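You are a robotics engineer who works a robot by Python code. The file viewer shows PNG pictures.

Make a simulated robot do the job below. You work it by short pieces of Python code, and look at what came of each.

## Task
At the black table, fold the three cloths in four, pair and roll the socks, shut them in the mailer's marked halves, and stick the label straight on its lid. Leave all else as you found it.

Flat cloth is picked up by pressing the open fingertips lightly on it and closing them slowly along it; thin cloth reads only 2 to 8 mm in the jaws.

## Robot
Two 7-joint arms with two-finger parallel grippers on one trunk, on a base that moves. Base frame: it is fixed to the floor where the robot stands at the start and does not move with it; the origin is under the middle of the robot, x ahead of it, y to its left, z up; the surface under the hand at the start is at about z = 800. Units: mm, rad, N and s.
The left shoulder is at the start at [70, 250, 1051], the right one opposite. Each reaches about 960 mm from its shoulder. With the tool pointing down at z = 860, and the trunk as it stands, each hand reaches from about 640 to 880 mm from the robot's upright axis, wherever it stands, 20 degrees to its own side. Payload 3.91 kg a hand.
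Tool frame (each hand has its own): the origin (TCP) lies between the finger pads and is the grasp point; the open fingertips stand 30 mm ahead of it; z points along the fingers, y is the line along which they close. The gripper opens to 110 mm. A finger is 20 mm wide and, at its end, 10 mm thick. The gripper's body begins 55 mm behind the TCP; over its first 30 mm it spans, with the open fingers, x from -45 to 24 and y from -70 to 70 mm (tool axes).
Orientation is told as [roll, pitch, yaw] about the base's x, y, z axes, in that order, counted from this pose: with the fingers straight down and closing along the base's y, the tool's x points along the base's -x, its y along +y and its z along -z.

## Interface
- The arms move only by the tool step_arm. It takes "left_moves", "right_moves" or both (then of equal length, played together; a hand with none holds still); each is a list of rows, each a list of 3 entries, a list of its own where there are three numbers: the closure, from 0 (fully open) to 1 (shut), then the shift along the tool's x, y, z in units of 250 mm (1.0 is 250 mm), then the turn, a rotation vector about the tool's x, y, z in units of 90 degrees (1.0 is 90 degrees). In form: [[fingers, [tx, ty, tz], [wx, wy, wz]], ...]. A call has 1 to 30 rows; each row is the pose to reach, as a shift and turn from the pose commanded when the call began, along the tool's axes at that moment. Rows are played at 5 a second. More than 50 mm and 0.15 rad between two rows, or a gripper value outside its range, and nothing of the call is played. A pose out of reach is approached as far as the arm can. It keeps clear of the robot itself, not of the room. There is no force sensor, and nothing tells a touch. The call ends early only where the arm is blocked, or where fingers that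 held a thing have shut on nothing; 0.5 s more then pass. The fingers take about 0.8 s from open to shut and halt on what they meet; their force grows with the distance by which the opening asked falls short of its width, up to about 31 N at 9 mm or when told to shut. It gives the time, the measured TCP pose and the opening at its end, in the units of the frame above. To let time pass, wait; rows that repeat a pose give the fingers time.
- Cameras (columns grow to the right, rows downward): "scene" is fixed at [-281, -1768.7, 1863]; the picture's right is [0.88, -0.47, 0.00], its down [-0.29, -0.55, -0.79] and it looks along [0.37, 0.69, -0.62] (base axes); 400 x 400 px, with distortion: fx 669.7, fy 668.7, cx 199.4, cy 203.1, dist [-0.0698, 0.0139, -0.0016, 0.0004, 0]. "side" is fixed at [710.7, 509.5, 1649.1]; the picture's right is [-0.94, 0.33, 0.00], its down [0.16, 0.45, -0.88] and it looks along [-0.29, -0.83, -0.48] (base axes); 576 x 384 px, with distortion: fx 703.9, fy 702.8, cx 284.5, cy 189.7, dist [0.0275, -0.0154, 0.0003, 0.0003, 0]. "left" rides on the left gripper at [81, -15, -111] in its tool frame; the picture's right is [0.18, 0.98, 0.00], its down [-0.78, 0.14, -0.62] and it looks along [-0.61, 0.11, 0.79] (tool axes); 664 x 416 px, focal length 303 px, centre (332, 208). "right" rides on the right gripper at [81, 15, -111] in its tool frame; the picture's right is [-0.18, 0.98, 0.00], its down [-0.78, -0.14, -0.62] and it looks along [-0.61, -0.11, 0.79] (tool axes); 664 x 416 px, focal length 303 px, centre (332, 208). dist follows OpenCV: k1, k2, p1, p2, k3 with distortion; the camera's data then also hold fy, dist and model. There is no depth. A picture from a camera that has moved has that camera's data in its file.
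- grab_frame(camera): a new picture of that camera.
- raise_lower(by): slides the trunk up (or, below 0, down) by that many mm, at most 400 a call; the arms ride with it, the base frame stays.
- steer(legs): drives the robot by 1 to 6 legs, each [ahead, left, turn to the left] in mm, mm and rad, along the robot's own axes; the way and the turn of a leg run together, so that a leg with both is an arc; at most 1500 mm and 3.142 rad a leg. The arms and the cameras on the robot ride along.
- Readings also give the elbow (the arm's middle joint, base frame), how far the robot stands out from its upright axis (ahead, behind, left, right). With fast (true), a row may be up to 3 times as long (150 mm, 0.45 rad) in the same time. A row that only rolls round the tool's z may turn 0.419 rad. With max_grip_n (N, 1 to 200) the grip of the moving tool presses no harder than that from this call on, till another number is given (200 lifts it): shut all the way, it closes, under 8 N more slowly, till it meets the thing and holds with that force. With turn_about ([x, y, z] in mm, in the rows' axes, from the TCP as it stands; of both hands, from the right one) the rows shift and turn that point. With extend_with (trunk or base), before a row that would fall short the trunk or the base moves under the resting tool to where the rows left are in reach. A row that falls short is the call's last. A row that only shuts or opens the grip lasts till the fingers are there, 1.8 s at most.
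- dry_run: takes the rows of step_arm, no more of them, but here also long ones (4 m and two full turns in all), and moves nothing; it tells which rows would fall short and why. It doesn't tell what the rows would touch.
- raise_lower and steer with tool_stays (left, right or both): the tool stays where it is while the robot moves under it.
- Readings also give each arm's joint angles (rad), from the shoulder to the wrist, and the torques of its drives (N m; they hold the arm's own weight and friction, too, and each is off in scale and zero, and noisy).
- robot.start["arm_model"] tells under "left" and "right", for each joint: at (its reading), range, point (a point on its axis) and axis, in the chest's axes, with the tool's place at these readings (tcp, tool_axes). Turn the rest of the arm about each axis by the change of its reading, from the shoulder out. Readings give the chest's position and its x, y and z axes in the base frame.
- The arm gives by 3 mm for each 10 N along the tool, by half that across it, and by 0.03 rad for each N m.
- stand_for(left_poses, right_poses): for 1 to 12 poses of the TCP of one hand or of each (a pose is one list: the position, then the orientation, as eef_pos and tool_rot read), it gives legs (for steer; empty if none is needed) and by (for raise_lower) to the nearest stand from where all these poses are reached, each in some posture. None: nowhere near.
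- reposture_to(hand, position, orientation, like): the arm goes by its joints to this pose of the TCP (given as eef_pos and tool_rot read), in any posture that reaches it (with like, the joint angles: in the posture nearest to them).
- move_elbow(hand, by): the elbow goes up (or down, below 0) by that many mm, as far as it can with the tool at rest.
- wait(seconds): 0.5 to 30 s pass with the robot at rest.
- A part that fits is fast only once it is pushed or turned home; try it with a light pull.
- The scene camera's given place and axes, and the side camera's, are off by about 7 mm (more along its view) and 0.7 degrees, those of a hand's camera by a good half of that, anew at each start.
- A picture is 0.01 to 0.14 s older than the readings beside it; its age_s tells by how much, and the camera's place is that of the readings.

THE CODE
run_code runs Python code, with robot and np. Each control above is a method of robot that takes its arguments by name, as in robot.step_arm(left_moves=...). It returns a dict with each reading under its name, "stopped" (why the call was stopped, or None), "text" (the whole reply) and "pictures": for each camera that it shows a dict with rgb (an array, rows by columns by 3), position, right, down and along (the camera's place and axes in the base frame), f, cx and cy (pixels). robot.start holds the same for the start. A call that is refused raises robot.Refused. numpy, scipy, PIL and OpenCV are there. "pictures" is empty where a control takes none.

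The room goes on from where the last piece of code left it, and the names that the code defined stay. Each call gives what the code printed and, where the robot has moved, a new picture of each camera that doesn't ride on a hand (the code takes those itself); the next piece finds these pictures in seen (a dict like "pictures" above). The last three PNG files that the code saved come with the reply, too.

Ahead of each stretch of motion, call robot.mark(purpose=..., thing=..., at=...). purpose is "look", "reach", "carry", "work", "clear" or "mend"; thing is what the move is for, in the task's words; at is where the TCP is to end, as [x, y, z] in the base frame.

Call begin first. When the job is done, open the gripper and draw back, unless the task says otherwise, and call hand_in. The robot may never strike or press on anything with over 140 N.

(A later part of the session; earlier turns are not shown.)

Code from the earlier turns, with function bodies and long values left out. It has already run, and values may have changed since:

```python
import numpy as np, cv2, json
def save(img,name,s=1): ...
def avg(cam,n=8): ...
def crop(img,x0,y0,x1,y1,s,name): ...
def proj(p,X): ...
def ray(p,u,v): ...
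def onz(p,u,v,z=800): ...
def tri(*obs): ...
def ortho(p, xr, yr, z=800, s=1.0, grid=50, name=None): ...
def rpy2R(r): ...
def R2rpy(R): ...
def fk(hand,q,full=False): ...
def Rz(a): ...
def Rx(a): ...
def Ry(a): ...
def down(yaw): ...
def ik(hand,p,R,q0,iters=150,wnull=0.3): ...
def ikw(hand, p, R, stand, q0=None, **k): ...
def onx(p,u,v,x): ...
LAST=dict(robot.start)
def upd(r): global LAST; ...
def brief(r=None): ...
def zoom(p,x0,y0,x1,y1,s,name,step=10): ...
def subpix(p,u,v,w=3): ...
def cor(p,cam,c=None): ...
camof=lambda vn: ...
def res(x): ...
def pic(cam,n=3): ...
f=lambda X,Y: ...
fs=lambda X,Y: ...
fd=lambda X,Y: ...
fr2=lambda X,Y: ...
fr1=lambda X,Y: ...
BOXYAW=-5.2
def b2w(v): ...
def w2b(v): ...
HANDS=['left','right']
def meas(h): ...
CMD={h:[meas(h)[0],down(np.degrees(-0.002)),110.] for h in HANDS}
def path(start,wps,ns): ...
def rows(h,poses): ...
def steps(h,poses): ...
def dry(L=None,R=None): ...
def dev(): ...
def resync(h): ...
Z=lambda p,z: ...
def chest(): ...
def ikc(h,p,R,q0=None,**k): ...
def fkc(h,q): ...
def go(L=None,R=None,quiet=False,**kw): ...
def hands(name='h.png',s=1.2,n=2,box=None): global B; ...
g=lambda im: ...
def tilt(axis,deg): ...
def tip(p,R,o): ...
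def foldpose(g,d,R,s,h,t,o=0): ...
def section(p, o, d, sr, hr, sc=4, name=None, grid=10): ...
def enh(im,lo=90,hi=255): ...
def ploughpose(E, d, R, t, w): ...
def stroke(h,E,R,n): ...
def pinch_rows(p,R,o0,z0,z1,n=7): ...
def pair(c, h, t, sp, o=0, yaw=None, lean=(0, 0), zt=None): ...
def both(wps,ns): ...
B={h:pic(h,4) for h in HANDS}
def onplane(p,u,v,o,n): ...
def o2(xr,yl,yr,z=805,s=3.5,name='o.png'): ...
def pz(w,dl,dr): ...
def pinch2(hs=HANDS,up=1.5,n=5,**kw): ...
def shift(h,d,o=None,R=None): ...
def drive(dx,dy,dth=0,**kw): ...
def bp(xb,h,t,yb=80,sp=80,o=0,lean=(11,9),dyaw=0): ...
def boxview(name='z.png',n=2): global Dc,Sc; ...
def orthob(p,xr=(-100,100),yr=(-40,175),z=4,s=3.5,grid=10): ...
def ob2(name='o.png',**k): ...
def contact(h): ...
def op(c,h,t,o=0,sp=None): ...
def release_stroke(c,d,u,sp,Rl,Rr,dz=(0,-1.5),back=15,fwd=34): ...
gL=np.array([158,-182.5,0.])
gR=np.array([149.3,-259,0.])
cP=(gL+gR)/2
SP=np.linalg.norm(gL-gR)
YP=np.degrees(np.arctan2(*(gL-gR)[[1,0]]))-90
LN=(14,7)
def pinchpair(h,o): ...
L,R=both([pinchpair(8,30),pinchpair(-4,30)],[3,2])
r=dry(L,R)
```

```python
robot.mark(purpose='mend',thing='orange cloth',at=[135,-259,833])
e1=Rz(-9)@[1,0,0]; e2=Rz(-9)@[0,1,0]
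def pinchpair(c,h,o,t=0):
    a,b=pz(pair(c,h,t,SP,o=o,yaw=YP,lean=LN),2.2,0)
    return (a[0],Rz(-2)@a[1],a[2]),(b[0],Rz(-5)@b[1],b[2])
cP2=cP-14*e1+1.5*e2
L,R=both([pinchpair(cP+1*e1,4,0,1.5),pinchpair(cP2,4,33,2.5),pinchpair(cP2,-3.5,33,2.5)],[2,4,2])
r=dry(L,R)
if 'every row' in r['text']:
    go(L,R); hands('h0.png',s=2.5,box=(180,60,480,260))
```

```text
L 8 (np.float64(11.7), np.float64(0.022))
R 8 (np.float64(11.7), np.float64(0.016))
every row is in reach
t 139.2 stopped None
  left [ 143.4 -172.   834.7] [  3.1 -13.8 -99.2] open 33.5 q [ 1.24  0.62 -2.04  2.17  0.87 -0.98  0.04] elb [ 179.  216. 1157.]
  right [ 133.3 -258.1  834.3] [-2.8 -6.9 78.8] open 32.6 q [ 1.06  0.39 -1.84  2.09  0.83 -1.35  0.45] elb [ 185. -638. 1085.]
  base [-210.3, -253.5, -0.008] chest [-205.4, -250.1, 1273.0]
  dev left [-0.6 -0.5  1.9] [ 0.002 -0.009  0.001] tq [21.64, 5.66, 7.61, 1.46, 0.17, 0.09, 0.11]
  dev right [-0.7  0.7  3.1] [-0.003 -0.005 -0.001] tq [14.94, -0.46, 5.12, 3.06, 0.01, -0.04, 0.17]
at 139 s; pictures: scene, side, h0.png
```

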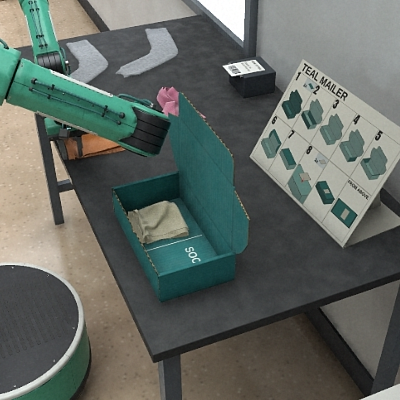

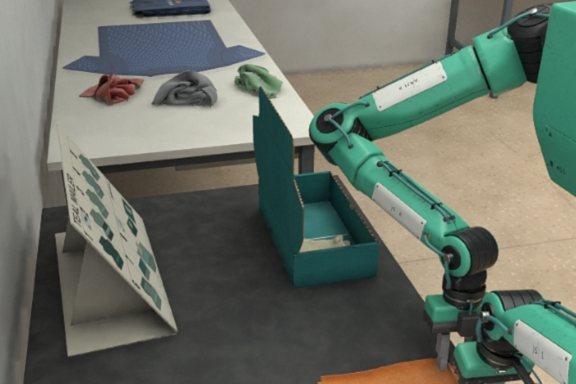

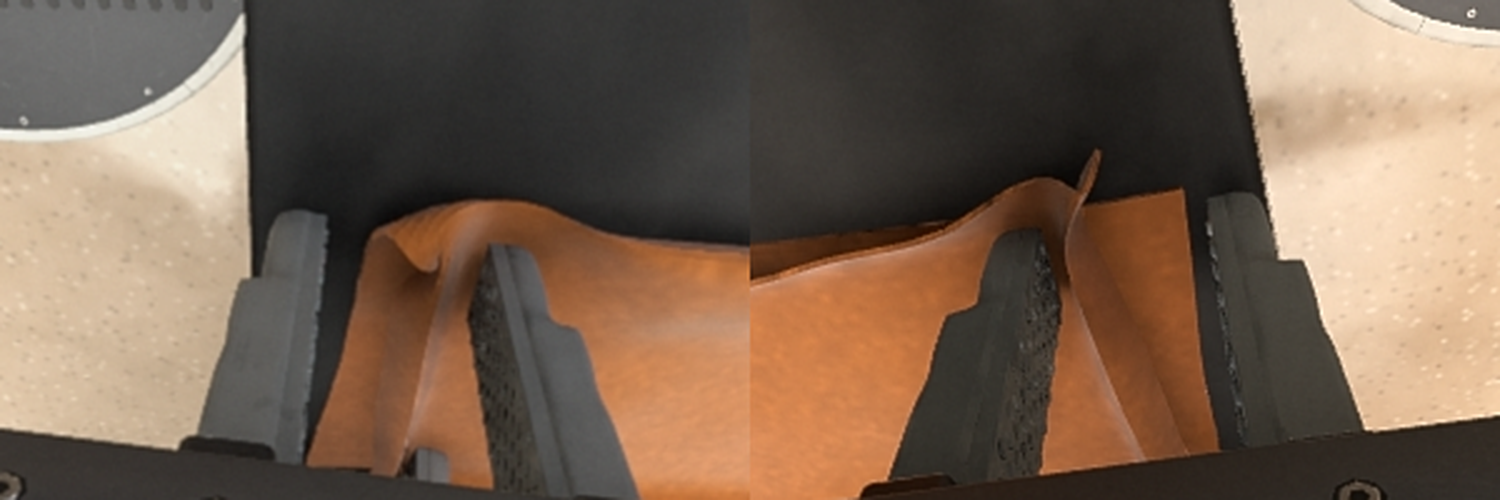

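```python
L,R=both([pinchpair(cP2,-4,0,3.5),pinchpair(cP2,-3.3,0,3.5)],[6,2]); go(L,R); hands('h0.png',s=2.5,box=(180,60,480,260))
if all(1<LAST[h+'_opening']<8 for h in HANDS):
    go(path(CMD['left'],[shift('left',[3,0,20])],[2]),path(CMD['right'],[shift('right',[3,0,20])],[2]))
    hands('h.png',s=2.5,box=(180,60,480,260))
```

```text
t 140.8 stopped None
  left [ 142.9 -172.2  835.2] [  3.7 -14.  -99.4] open 3.4 q [ 1.24  0.63 -2.04  2.18  0.86 -0.98  0.05] elb [ 178.  217. 1156.]
  right [ 133.4 -257.9  834.7] [-3.6 -7.3 79. ] open 3.4 q [ 1.06  0.39 -1.84  2.1   0.81 -1.35  0.45] elb [ 185. -638. 1084.]
  base [-210.3, -253.5, -0.008] chest [-205.5, -250.1, 1272.7]
  dev left [-0.6 -0.8  2.2] [-0.    -0.002 -0.   ] tq [22.68, 6.51, 7.31, 0.58, 0.14, -0.06, 0.06]
  dev right [-0.1  0.9  3.3] [ 0.005 -0.002  0.001] tq [13.56, 0.62, 3.36, 3.35, 0.3, -0.24, 0.18]
t 141.7 stopped None
  left [ 145.6 -171.9  853. ] [  3.5 -14.1 -99.4] open 3.4 q [ 1.28  0.63 -2.04  2.21  0.9  -0.99  0.05] elb [ 182.  219. 1170.]
  right [ 135.8 -258.5  851.5] [-3.4 -7.3 79. ] open 3.2 q [ 1.09  0.4  -1.82  2.12  0.84 -1.37  0.46] elb [ 189. -640. 1093.]
  base [-210.3, -253.5, -0.008] chest [-204.6, -250.1, 1272.3]
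  dev left [-0.9 -0.5  0. ] [-0.002  0.002 -0.001] tq [25.21, 6.63, 9.27, 1.59, 0.1, -0.3, 0.12]
  dev right [-0.7  0.3  0.1] [0.005 0.002 0.002] tq [16.39, 0.43, 6.42, 4.47, 0.01, -0.45, 0.12]
at 142 s; pictures: scene, side, h0.png, h.png
```

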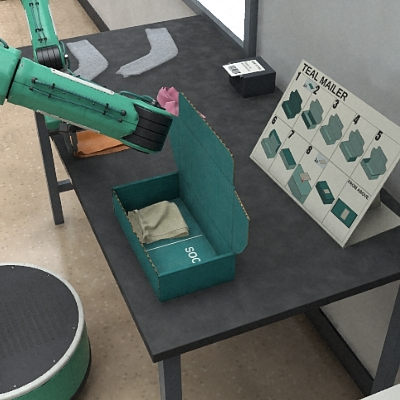

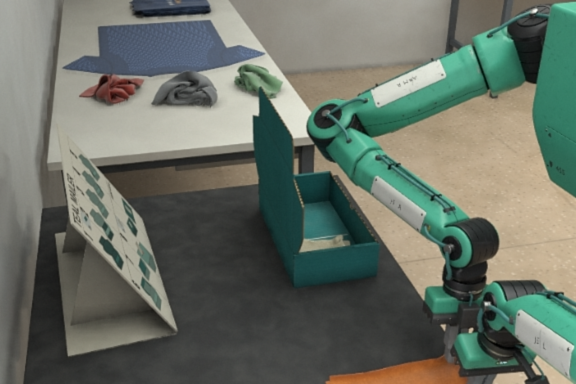

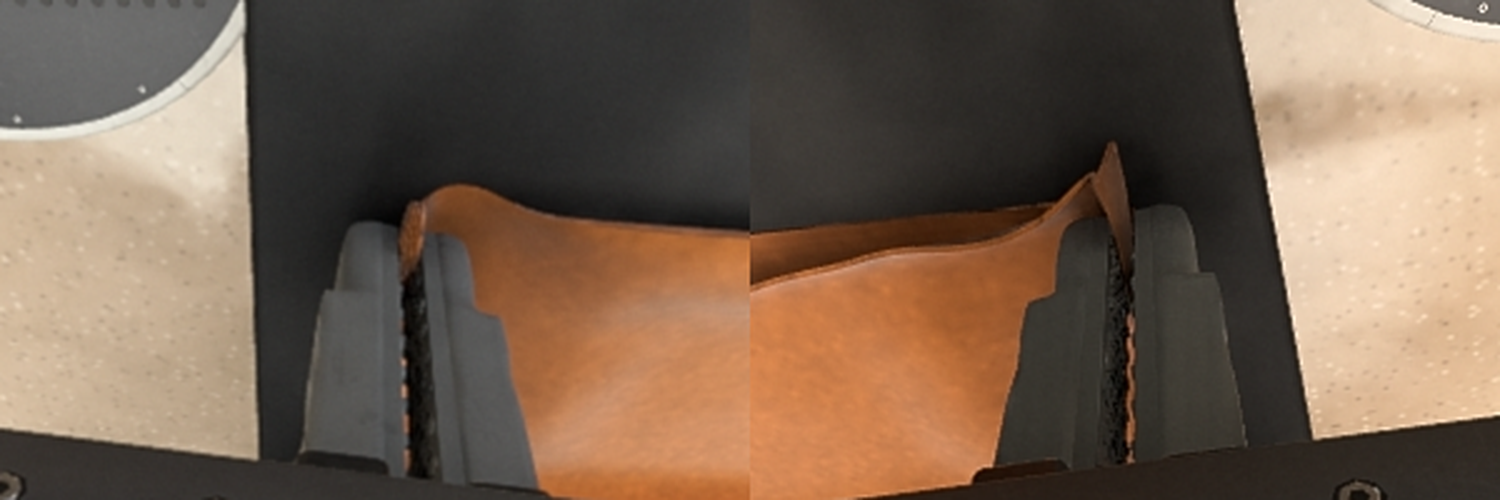

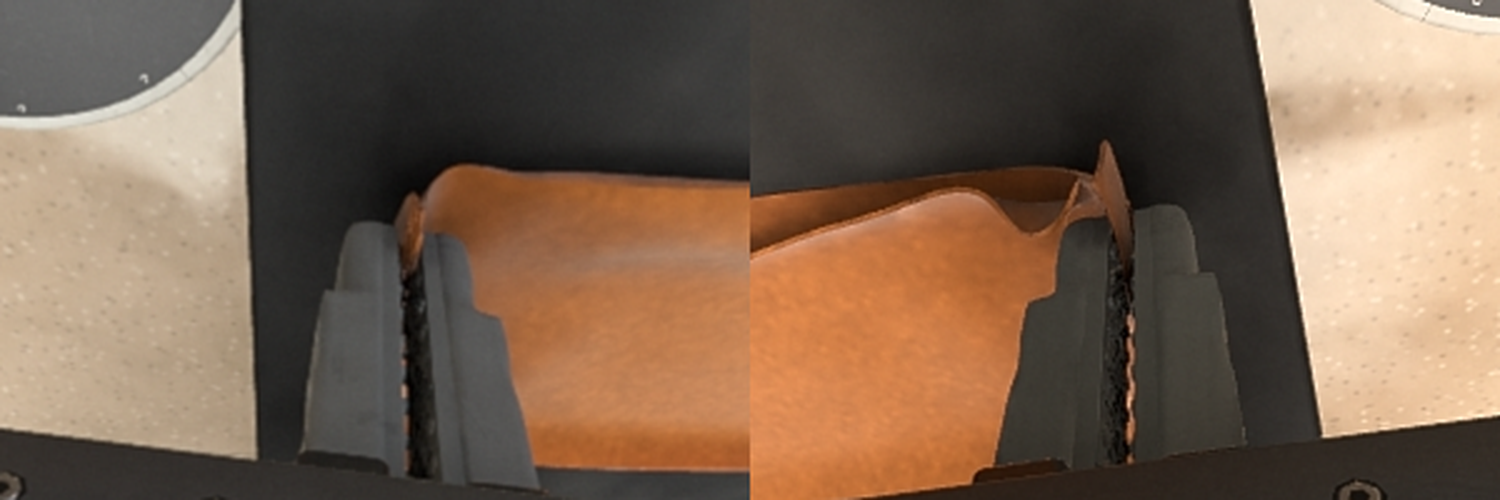

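```python
robot.mark(purpose='carry',thing='orange cloth',at=[162,-680,1155])
bx,by,_=LAST['robot x, y, heading']; dB=np.array([-240-bx,-434-by,0.]); tgt=b2w([-55,80,0])
L,R=both([pair([215,-226],125,3,77,yaw=-7,lean=(13,8)),pair([235,-255],245,4,77,yaw=-6,lean=(12,9)),pair(tgt-dB,320,5,77,yaw=BOXYAW,lean=(11.5,9.5))],[5,5,9])
r=dry(L,R)
if 'every row' in r['text']:
    go(L,R,quiet=True); drive(*dB[:2]); hands('h0.png')
    Sc=pic('scene',2); Dc=pic('side',2)
    save(np.hstack([zoom(Sc,60,80,240,300,4,None),zoom(Dc,240,80,460,300,4,None)]),'z.png')
```

```text
L 19 (np.float64(32.5), np.float64(0.007))
R 19 (np.float64(32.5), np.float64(0.016))
every row is in reach
t 148.9 stopped None
  left [ 166.5 -586.4 1154.5] [  5.3 -11.4 -96. ] open 3.4 q [ 1.83  0.05 -1.61  1.88  1.68 -1.28  0.18] elb [ 220. -183. 1375.]
  right [ 160.1 -673.5 1154.4] [-4.9 -9.4 85.7] open 3.2 q [ 1.55  1.16 -1.29  2.41  1.71 -1.57 -0.24] elb [    6. -1041.  1274.]
  base [-238.8, -431.0, -0.004] chest [-233.4, -432.1, 1272.8]
at 150 s; pictures: scene, side, h0.png, z.png
```

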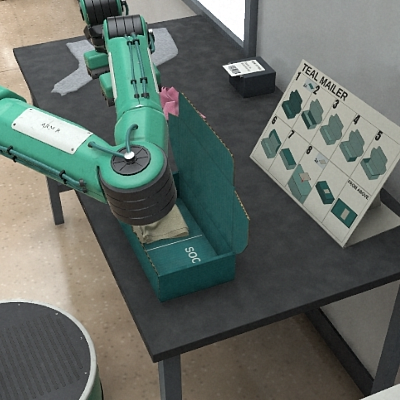

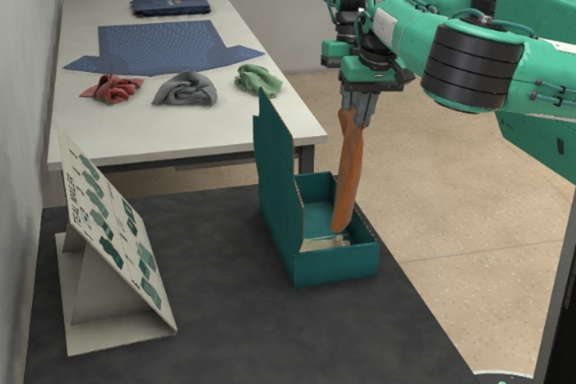

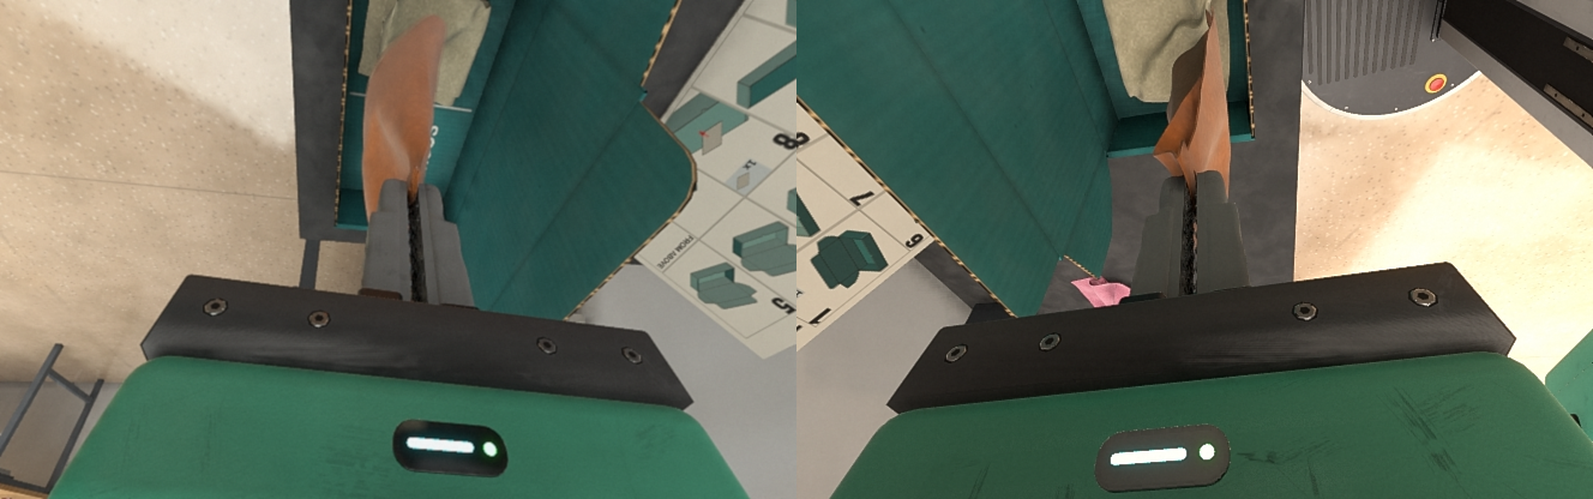

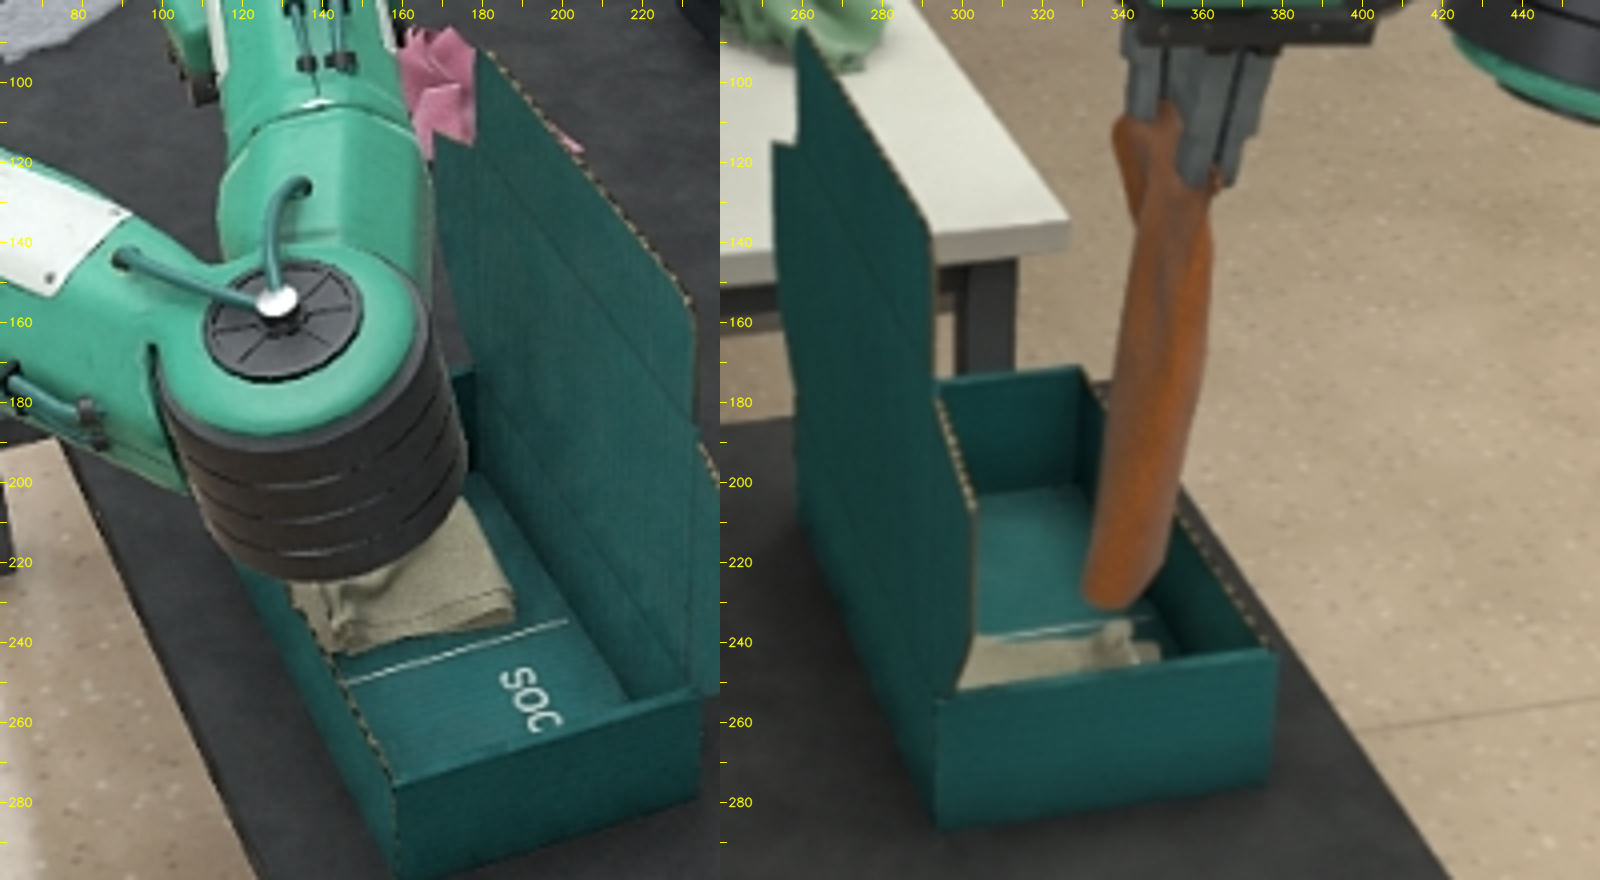

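```python
a,e=tri((Dc,337,230),(B['left'],364,14)); print(w2b(a),e)
print(w2b(onz(B['right'],345,8,a[2])), w2b(onz(B['left'],306,60,a[2])))
save(np.hstack([zoom(B['left'],270,0,400,200,4.5,None),zoom(B['right'],270,0,400,200,4.5,None)]),'z.png')
```

```text
[-14.6 125.2  97.8] [2.3, 2.3]
[-57.5  31.7  97.8] [-69.7  71.6  97.8]
at 150 s; pictures: z.png
```

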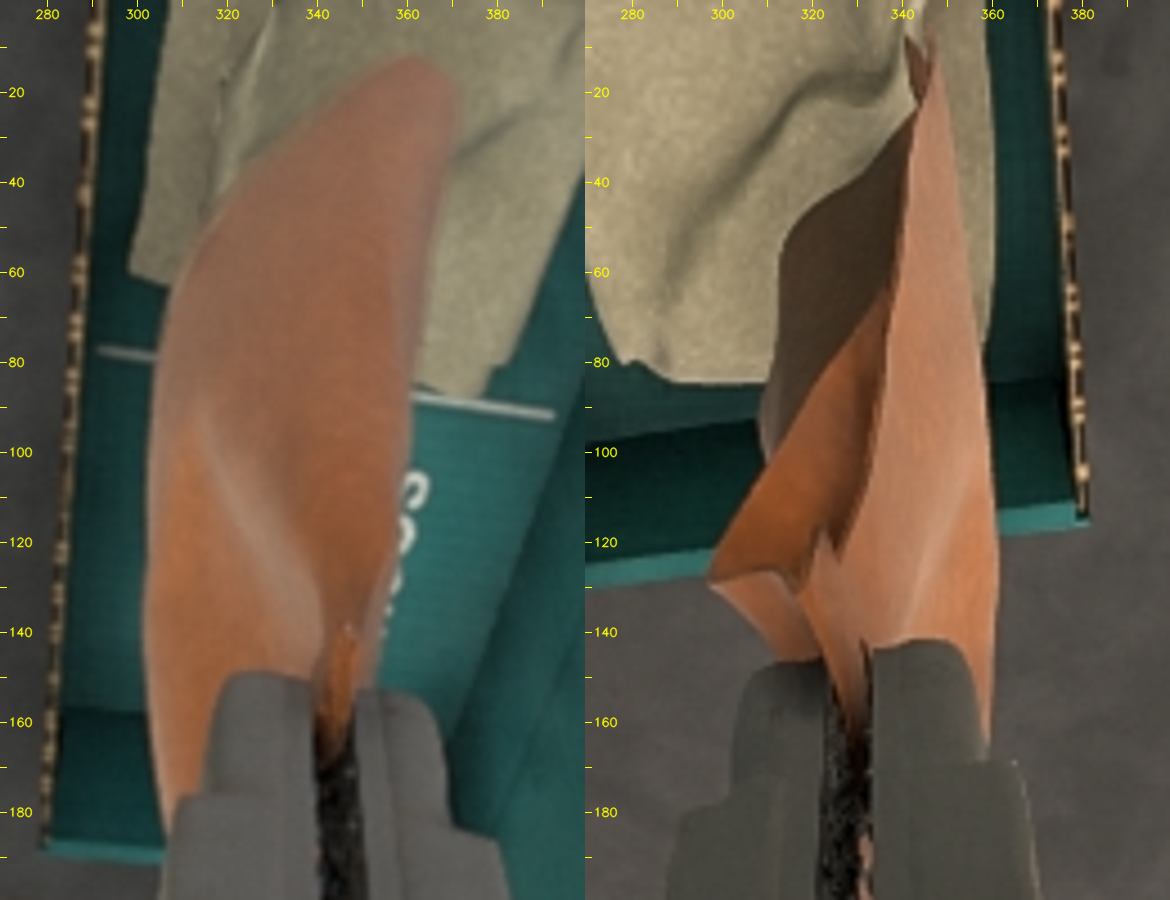

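```python
robot.mark(purpose='work',thing='orange cloth',at=b2w([50,40,148]).round().tolist())
def bp(xb,h,t,yb=80,sp=77,o=0,lean=(11.5,9.5),dyaw=0): return pair(b2w([xb,yb,0]),h,t,sp,o=o,yaw=BOXYAW+dyaw,lean=lean)
L,R=both([bp(-70,285,3,dyaw=14),bp(-90,232,0,dyaw=15),bp(-66,221,2,dyaw=13),bp(-18,200,10,dyaw=7)],[3,4,3,4])
r=dry(L,R)
if 'every row' in r['text']:
    go(L,R); hands('h0.png'); ob2(z=14); boxview()
```

```text
L 14 (np.float64(16.9), np.float64(0.081))
R 14 (np.float64(16.8), np.float64(0.081))
every row is in reach
t 153.5 stopped None
  left [ 197.8 -589.5 1033.8] [ 10.2 -11.3 -90.2] open 3.4 q [ 1.71 -0.   -1.84  1.84  1.39 -1.14  0.36] elb [ 230. -203. 1324.]
  right [ 200.  -677.9 1034.2] [-10.2  -9.5  93.5] open 3.2 q [ 1.29  1.17 -1.44  2.34  1.32 -1.33 -0.44] elb [   -0. -1040.  1228.]
  base [-238.7, -430.8, -0.004] chest [-233.1, -431.9, 1273.1]
  dev left [ 1.4  0.9 -0.2] [0.001 0.    0.001] tq [29.93, 4.67, 12.65, -2.3, -0.2, 0.21, 0.07]
  dev right [0.8 0.4 0.1] [ 0.003 -0.001  0.001] tq [13.02, 2.58, 7.79, 0.79, -0.23, 0.07, 0.13]
at 153 s; pictures: scene, side, h0.png, o.png, z.png
```

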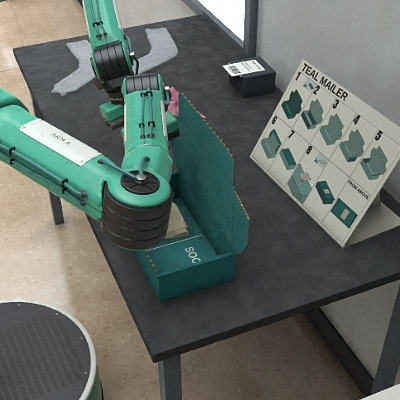

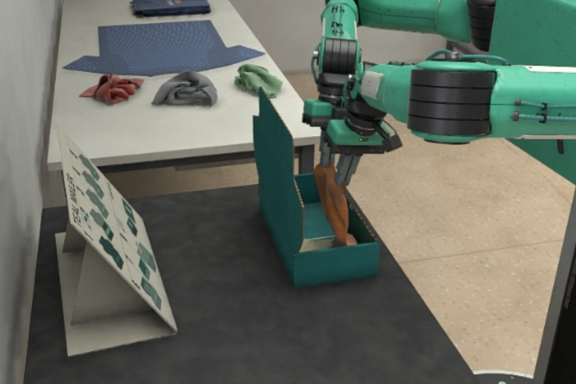

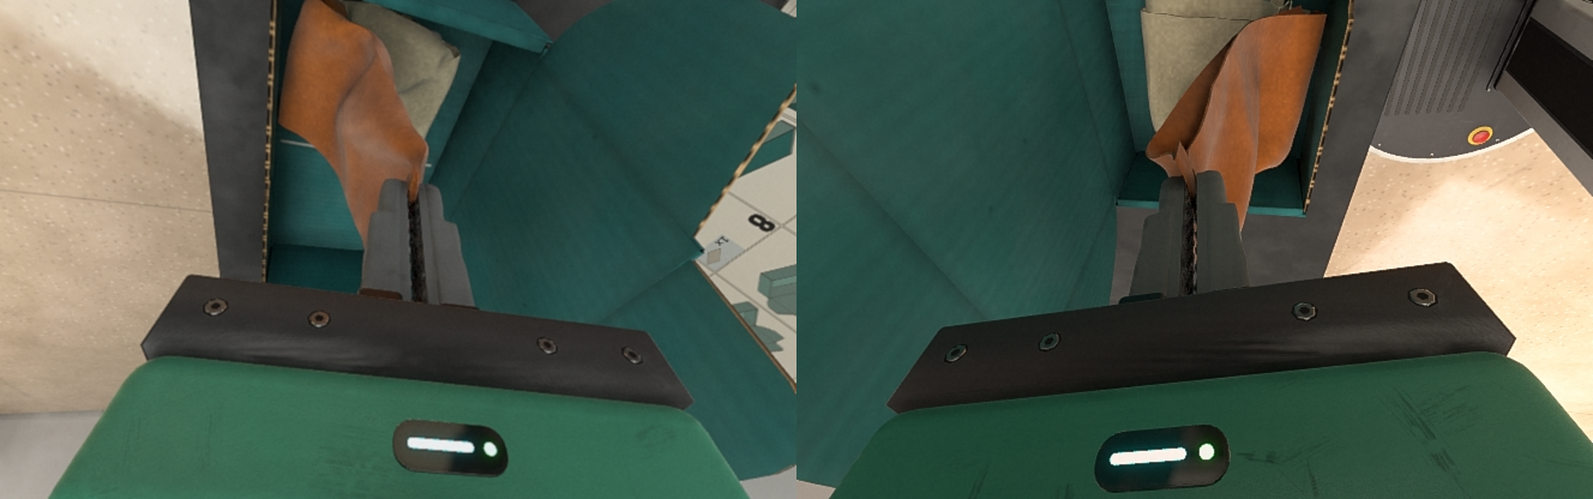

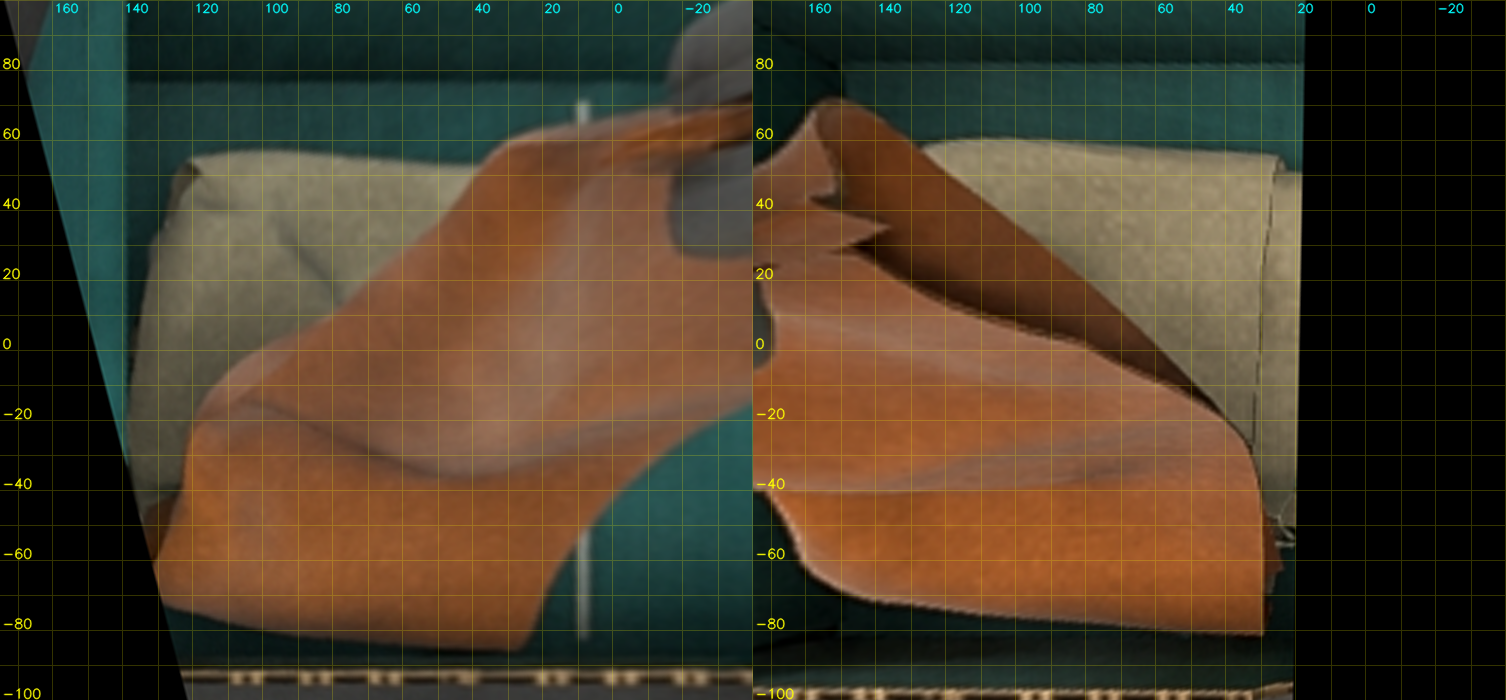

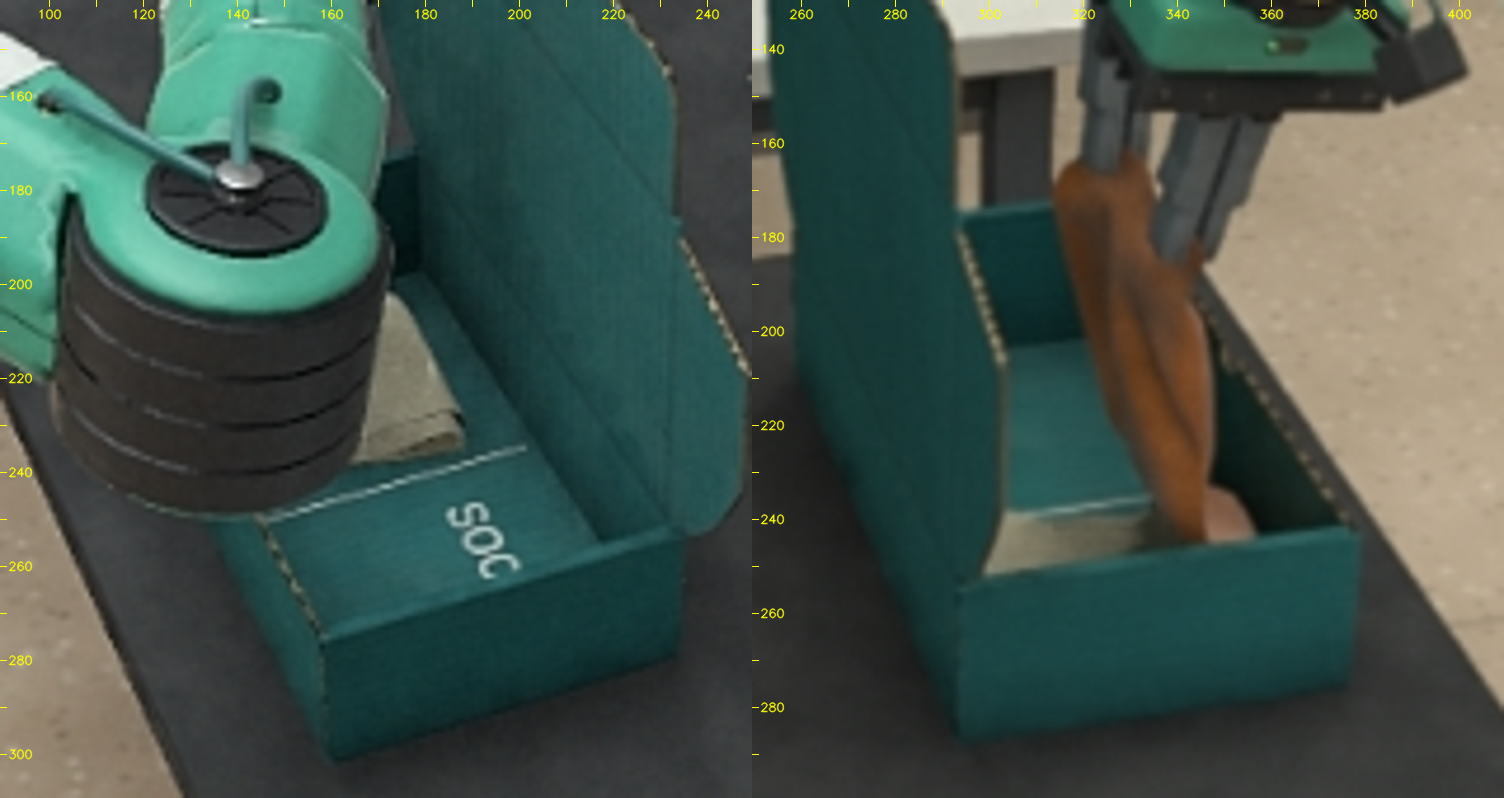

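```python
L,R=both([bp(25,168,22,dyaw=2),bp(55,128,33,yb=78)],[4,4])
r=dry(L,R)
if 'every row' in r['text']:
    go(L,R); hands('h0.png'); ob2(z=18)
```

```text
L 8 (np.float64(13.9), np.float64(0.057))
R 8 (np.float64(12.6), np.float64(0.057))
every row is in reach
t 155.6 stopped None
  left [ 264.3 -596.7  957.8] [  33.4   -9.5 -101.7] open 3.4 q [ 1.64 -0.08 -2.06  1.77  0.85 -1.07  0.46] elb [ 230. -229. 1292.]
  right [ 256.  -684.4  957.5] [-33.4  -7.9  90.1] open 3.2 q [ 1.09  1.13 -1.54  2.3   0.59 -1.11 -0.17] elb [   -4. -1035.  1187.]
  base [-238.7, -430.8, -0.004] chest [-233.3, -432.0, 1272.4]
  dev left [0.8 0.9 0.1] [ 0.003  0.002 -0.003] tq [30.34, 4.44, 11.95, -2.34, -0.43, -0.02, 0.01]
  dev right [ 0.5  0.7 -0.3] [-0.001 -0.001  0.002] tq [12.99, 6.22, 7.75, 2.65, -0.52, 0.15, 0.09]
at 156 s; pictures: scene, side, h0.png, o.png
```

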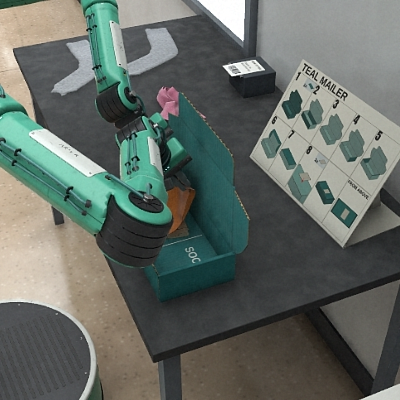

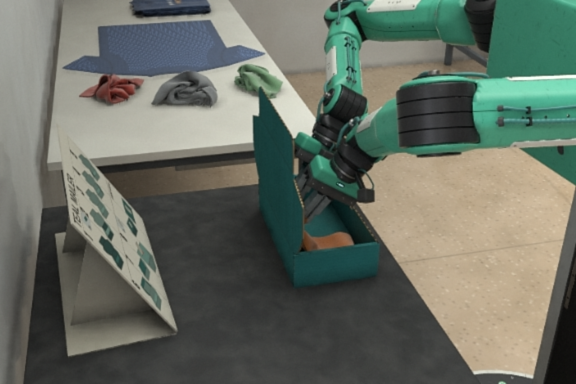

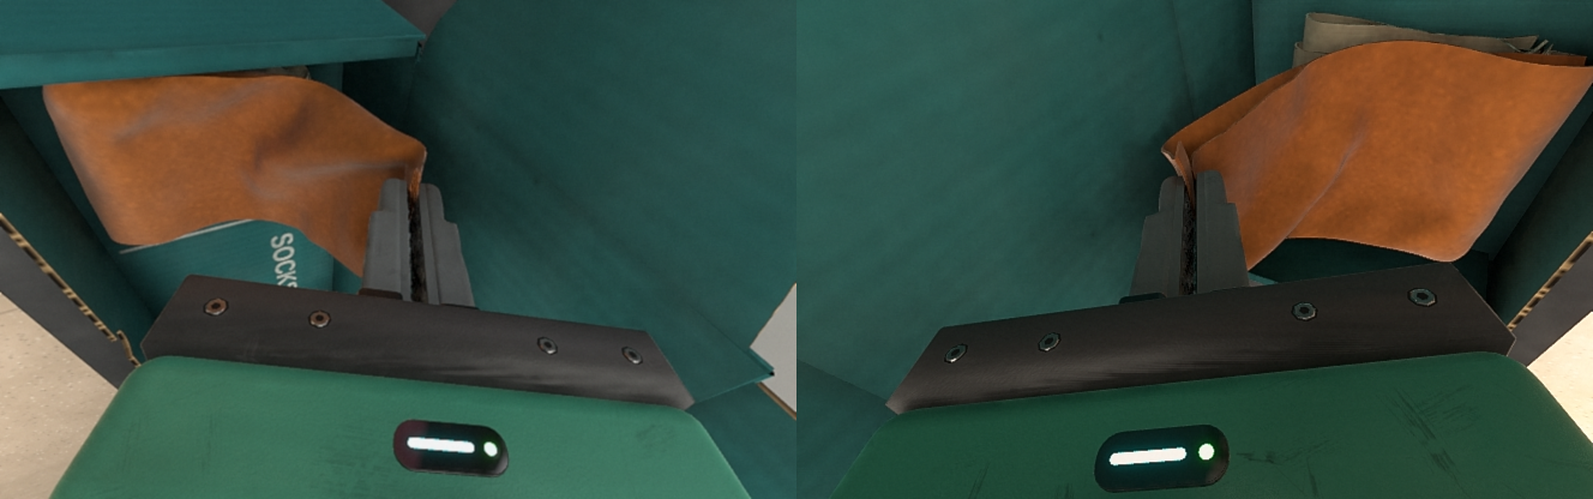

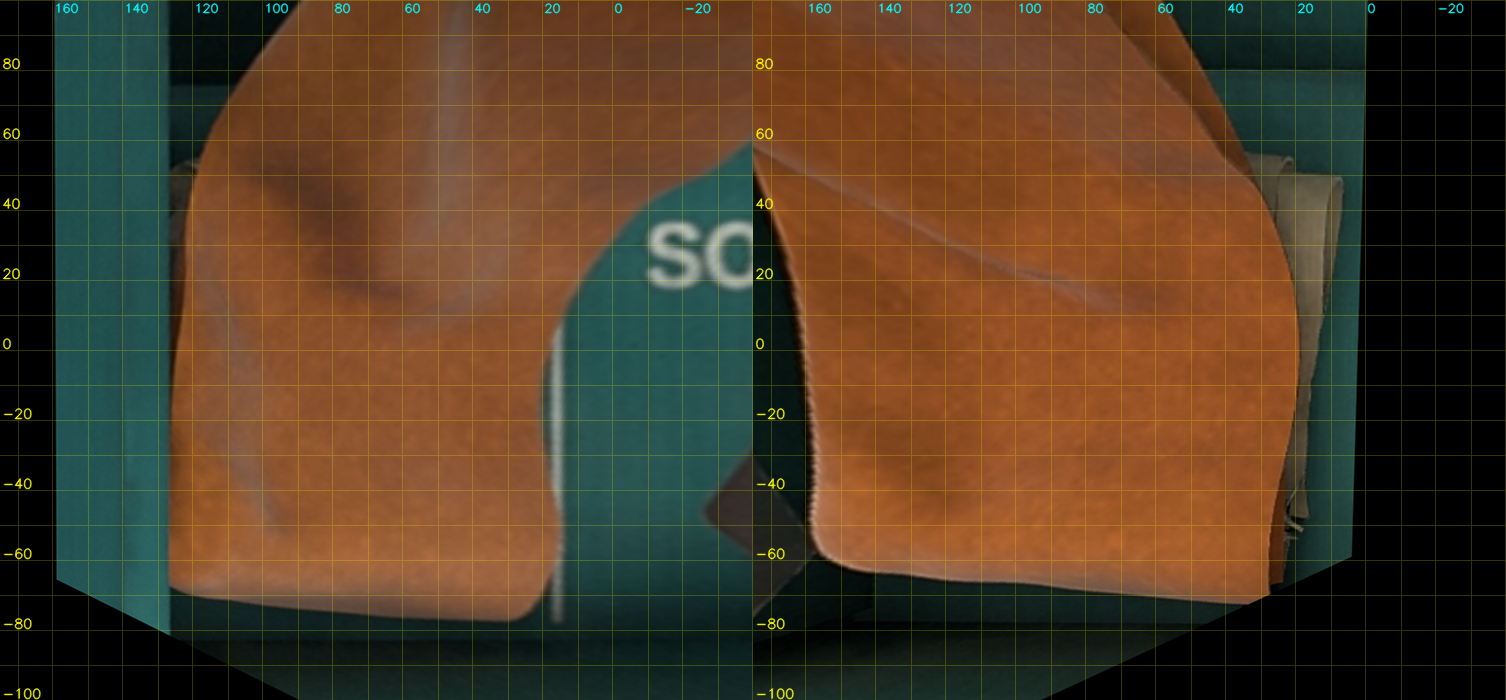

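```python
robot.mark(purpose='work',thing='orange cloth',at=b2w([-51,37,62]).round().tolist())
L,R=both([bp(22,102,22,yb=79),bp(-15,68,10,yb=80),bp(-51,33,0,yb=80)],[3,3,4])
r=dry(L,R)
if 'every row' in r['text']:
    go(L,R); hands('h0.png'); ob2(z=25)
```

```text
L 10 (np.float64(15.7), np.float64(0.07))
R 10 (np.float64(15.7), np.float64(0.07))
every row is in reach
t 158.1 stopped None
  left [ 175.6 -587.4  867. ] [  0.1 -11.7 -95.3] open 3.4 q [ 1.45 -0.04 -2.03  1.67  1.35 -0.93  0.14] elb [ 228. -217. 1216.]
  right [ 167.5 -674.4  866.7] [-0.3 -9.7 84.9] open 3.2 q [ 1.02  1.08 -1.61  2.17  1.09 -1.14 -0.33] elb [    6. -1023.  1164.]
  base [-238.7, -430.8, -0.004] chest [-233.0, -432.1, 1273.1]
  dev left [ 1.5  0.  -0.4] [-0.003 -0.002 -0.001] tq [30.14, 0.76, 12.62, -0.72, -0.01, 0.43, 0.08]
  dev right [ 1.4  0.6 -0.9] [ 0.003 -0.005  0.001] tq [13.3, 6.73, 6.91, 3.96, -0.08, 0.17, 0.1]
at 158 s; pictures: scene, side, h0.png, o.png
```

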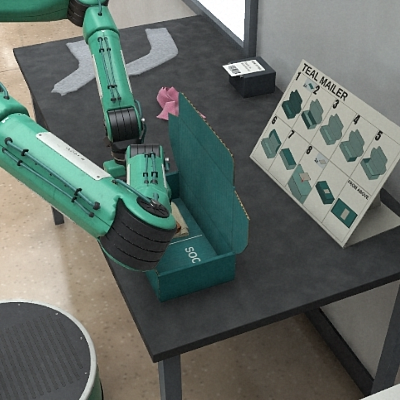

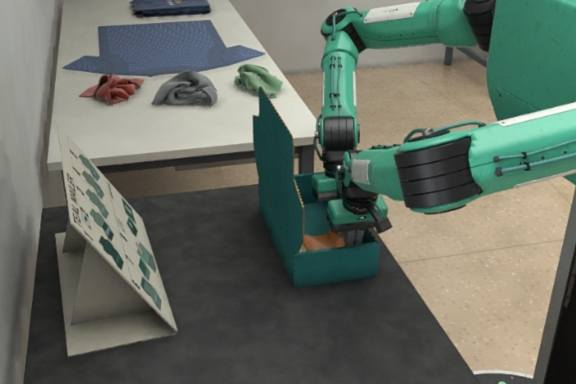

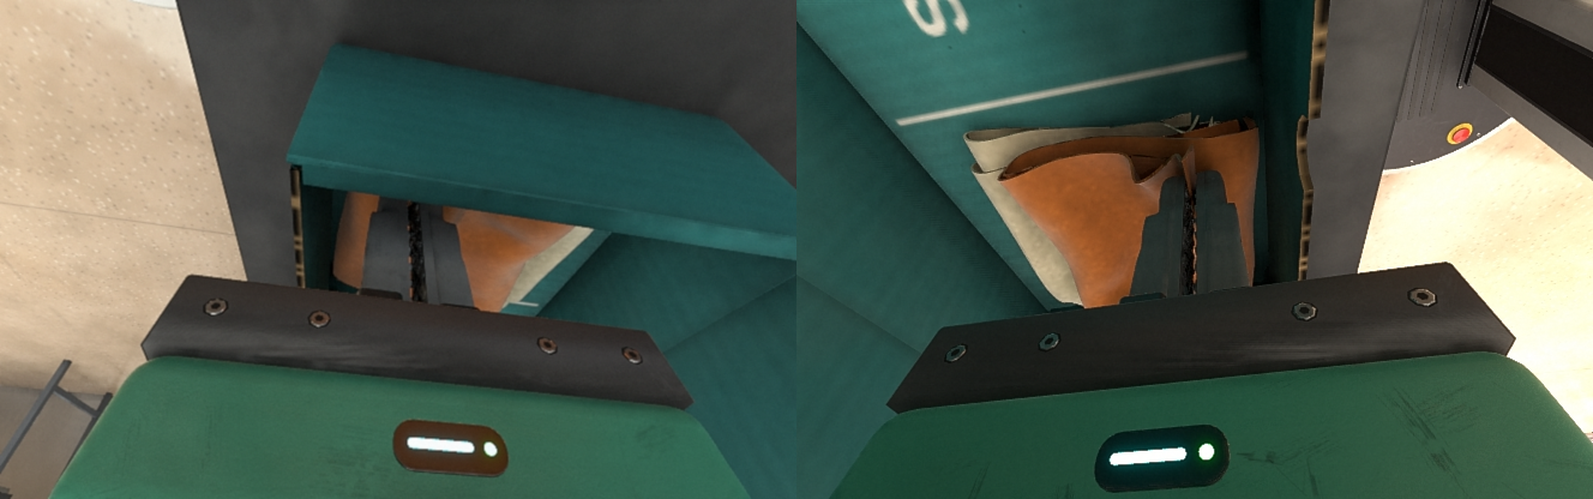

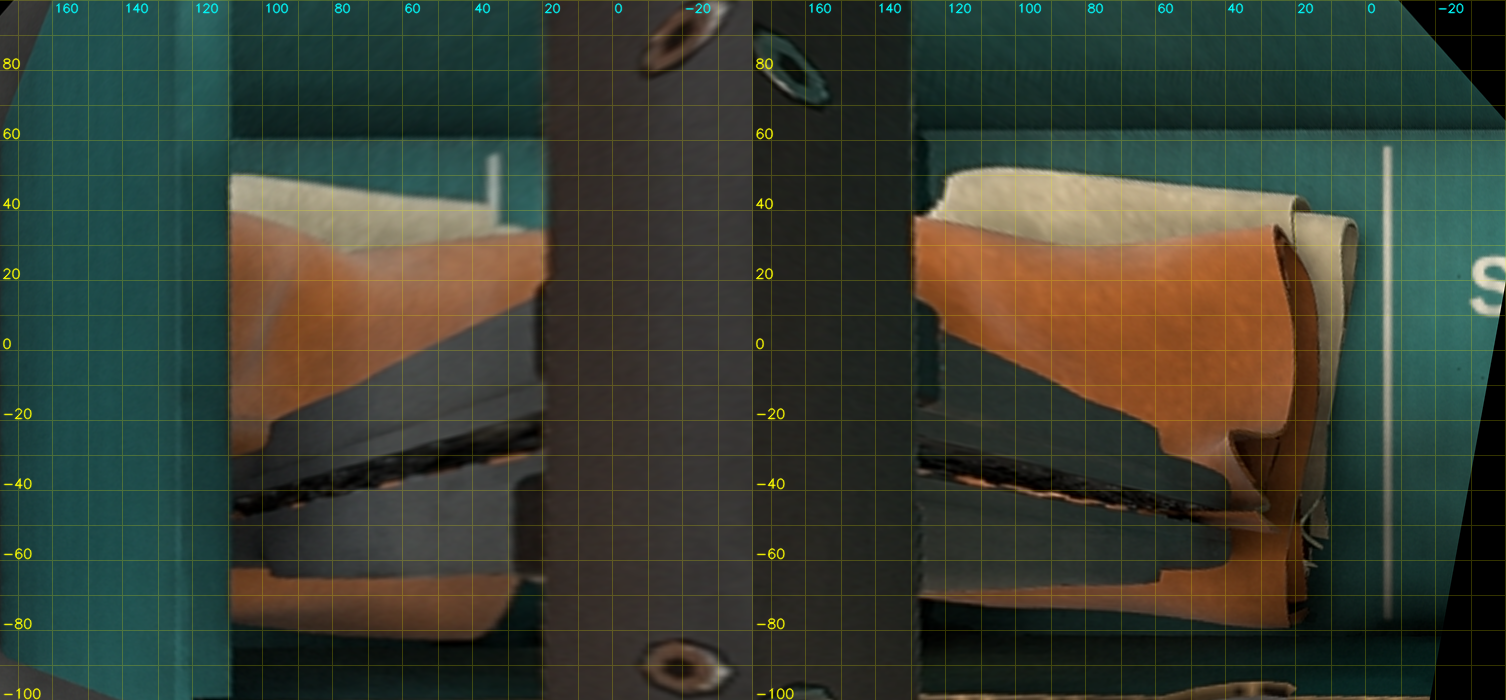

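```python
robot.mark(purpose='work',thing='orange cloth',at=b2w([-58,37,46]).round().tolist())
L,R=both([bp(-53,31,0,o=24),bp(-52,58,0,o=24),bp(-47,56,0,o=4),bp(-58,14,0,o=4)],[2,2,2,4])
go(L,R); hands('h1.png')
robot.mark(purpose='clear',thing='orange cloth',at=b2w([-25,15,190]).round().tolist())
L,R=both([bp(-57,55,0,o=4),bp(-25,160,0,yb=70,sp=110,o=30,lean=(6,6))],[2,4])
go(L,R); hands('h0.png'); ob2(z=22)
```

```text
t 160.8 stopped None
  left [ 168.  -586.2  848.8] [  0.  -11.6 -95.3] open 3.9 q [ 1.42 -0.05 -2.06  1.66  1.32 -0.92  0.16] elb [ 226. -221. 1203.]
  right [ 160.1 -673.7  849.3] [-0.1 -9.6 84.8] open 3.6 q [ 1.01  1.07 -1.65  2.16  1.06 -1.11 -0.31] elb [    7. -1022.  1159.]
  base [-238.7, -430.8, -0.004] chest [-233.5, -431.8, 1272.4]
  dev left [0.9 0.6 0.4] [-0.002  0.    -0.001] tq [28.72, 1.34, 11.12, -0.64, -0.05, 0.22, 0.14]
  dev right [0.9 0.6 0.7] [ 0.002 -0.002 -0.   ] tq [12.57, 6.11, 7.05, 3.53, -0.08, 0.14, 0.02]
t 162.6 stopped None
  left [ 201.4 -585.8  994.5] [  0.2  -6.1 -95.2] open 29.9 q [ 1.66 -0.03 -1.88  1.71  1.61 -1.14  0.06] elb [ 231. -213. 1302.]
  right [ 190.5 -701.6  994.3] [-0.2 -6.  84.7] open 30.4 q [ 1.26  1.16 -1.49  2.26  1.38 -1.4  -0.38] elb [ 1.000e+00 -1.039e+03  1.219e+03]
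  base [-238.8, -430.8, -0.004] chest [-232.8, -432.1, 1271.5]
  dev left [ 1.1  0.3 -0.3] [-0.002 -0.003  0.001] tq [31.92, 3.29, 13.07, -2.42, 0.13, 0.18, 0.07]
  dev right [ 0.7  0.3 -0.5] [-0.001 -0.003 -0.002] tq [13.72, 3.8, 7.82, 1.56, -0.16, 0.11, 0.19]
at 163 s; pictures: scene, side, h1.png, h0.png, o.png
```

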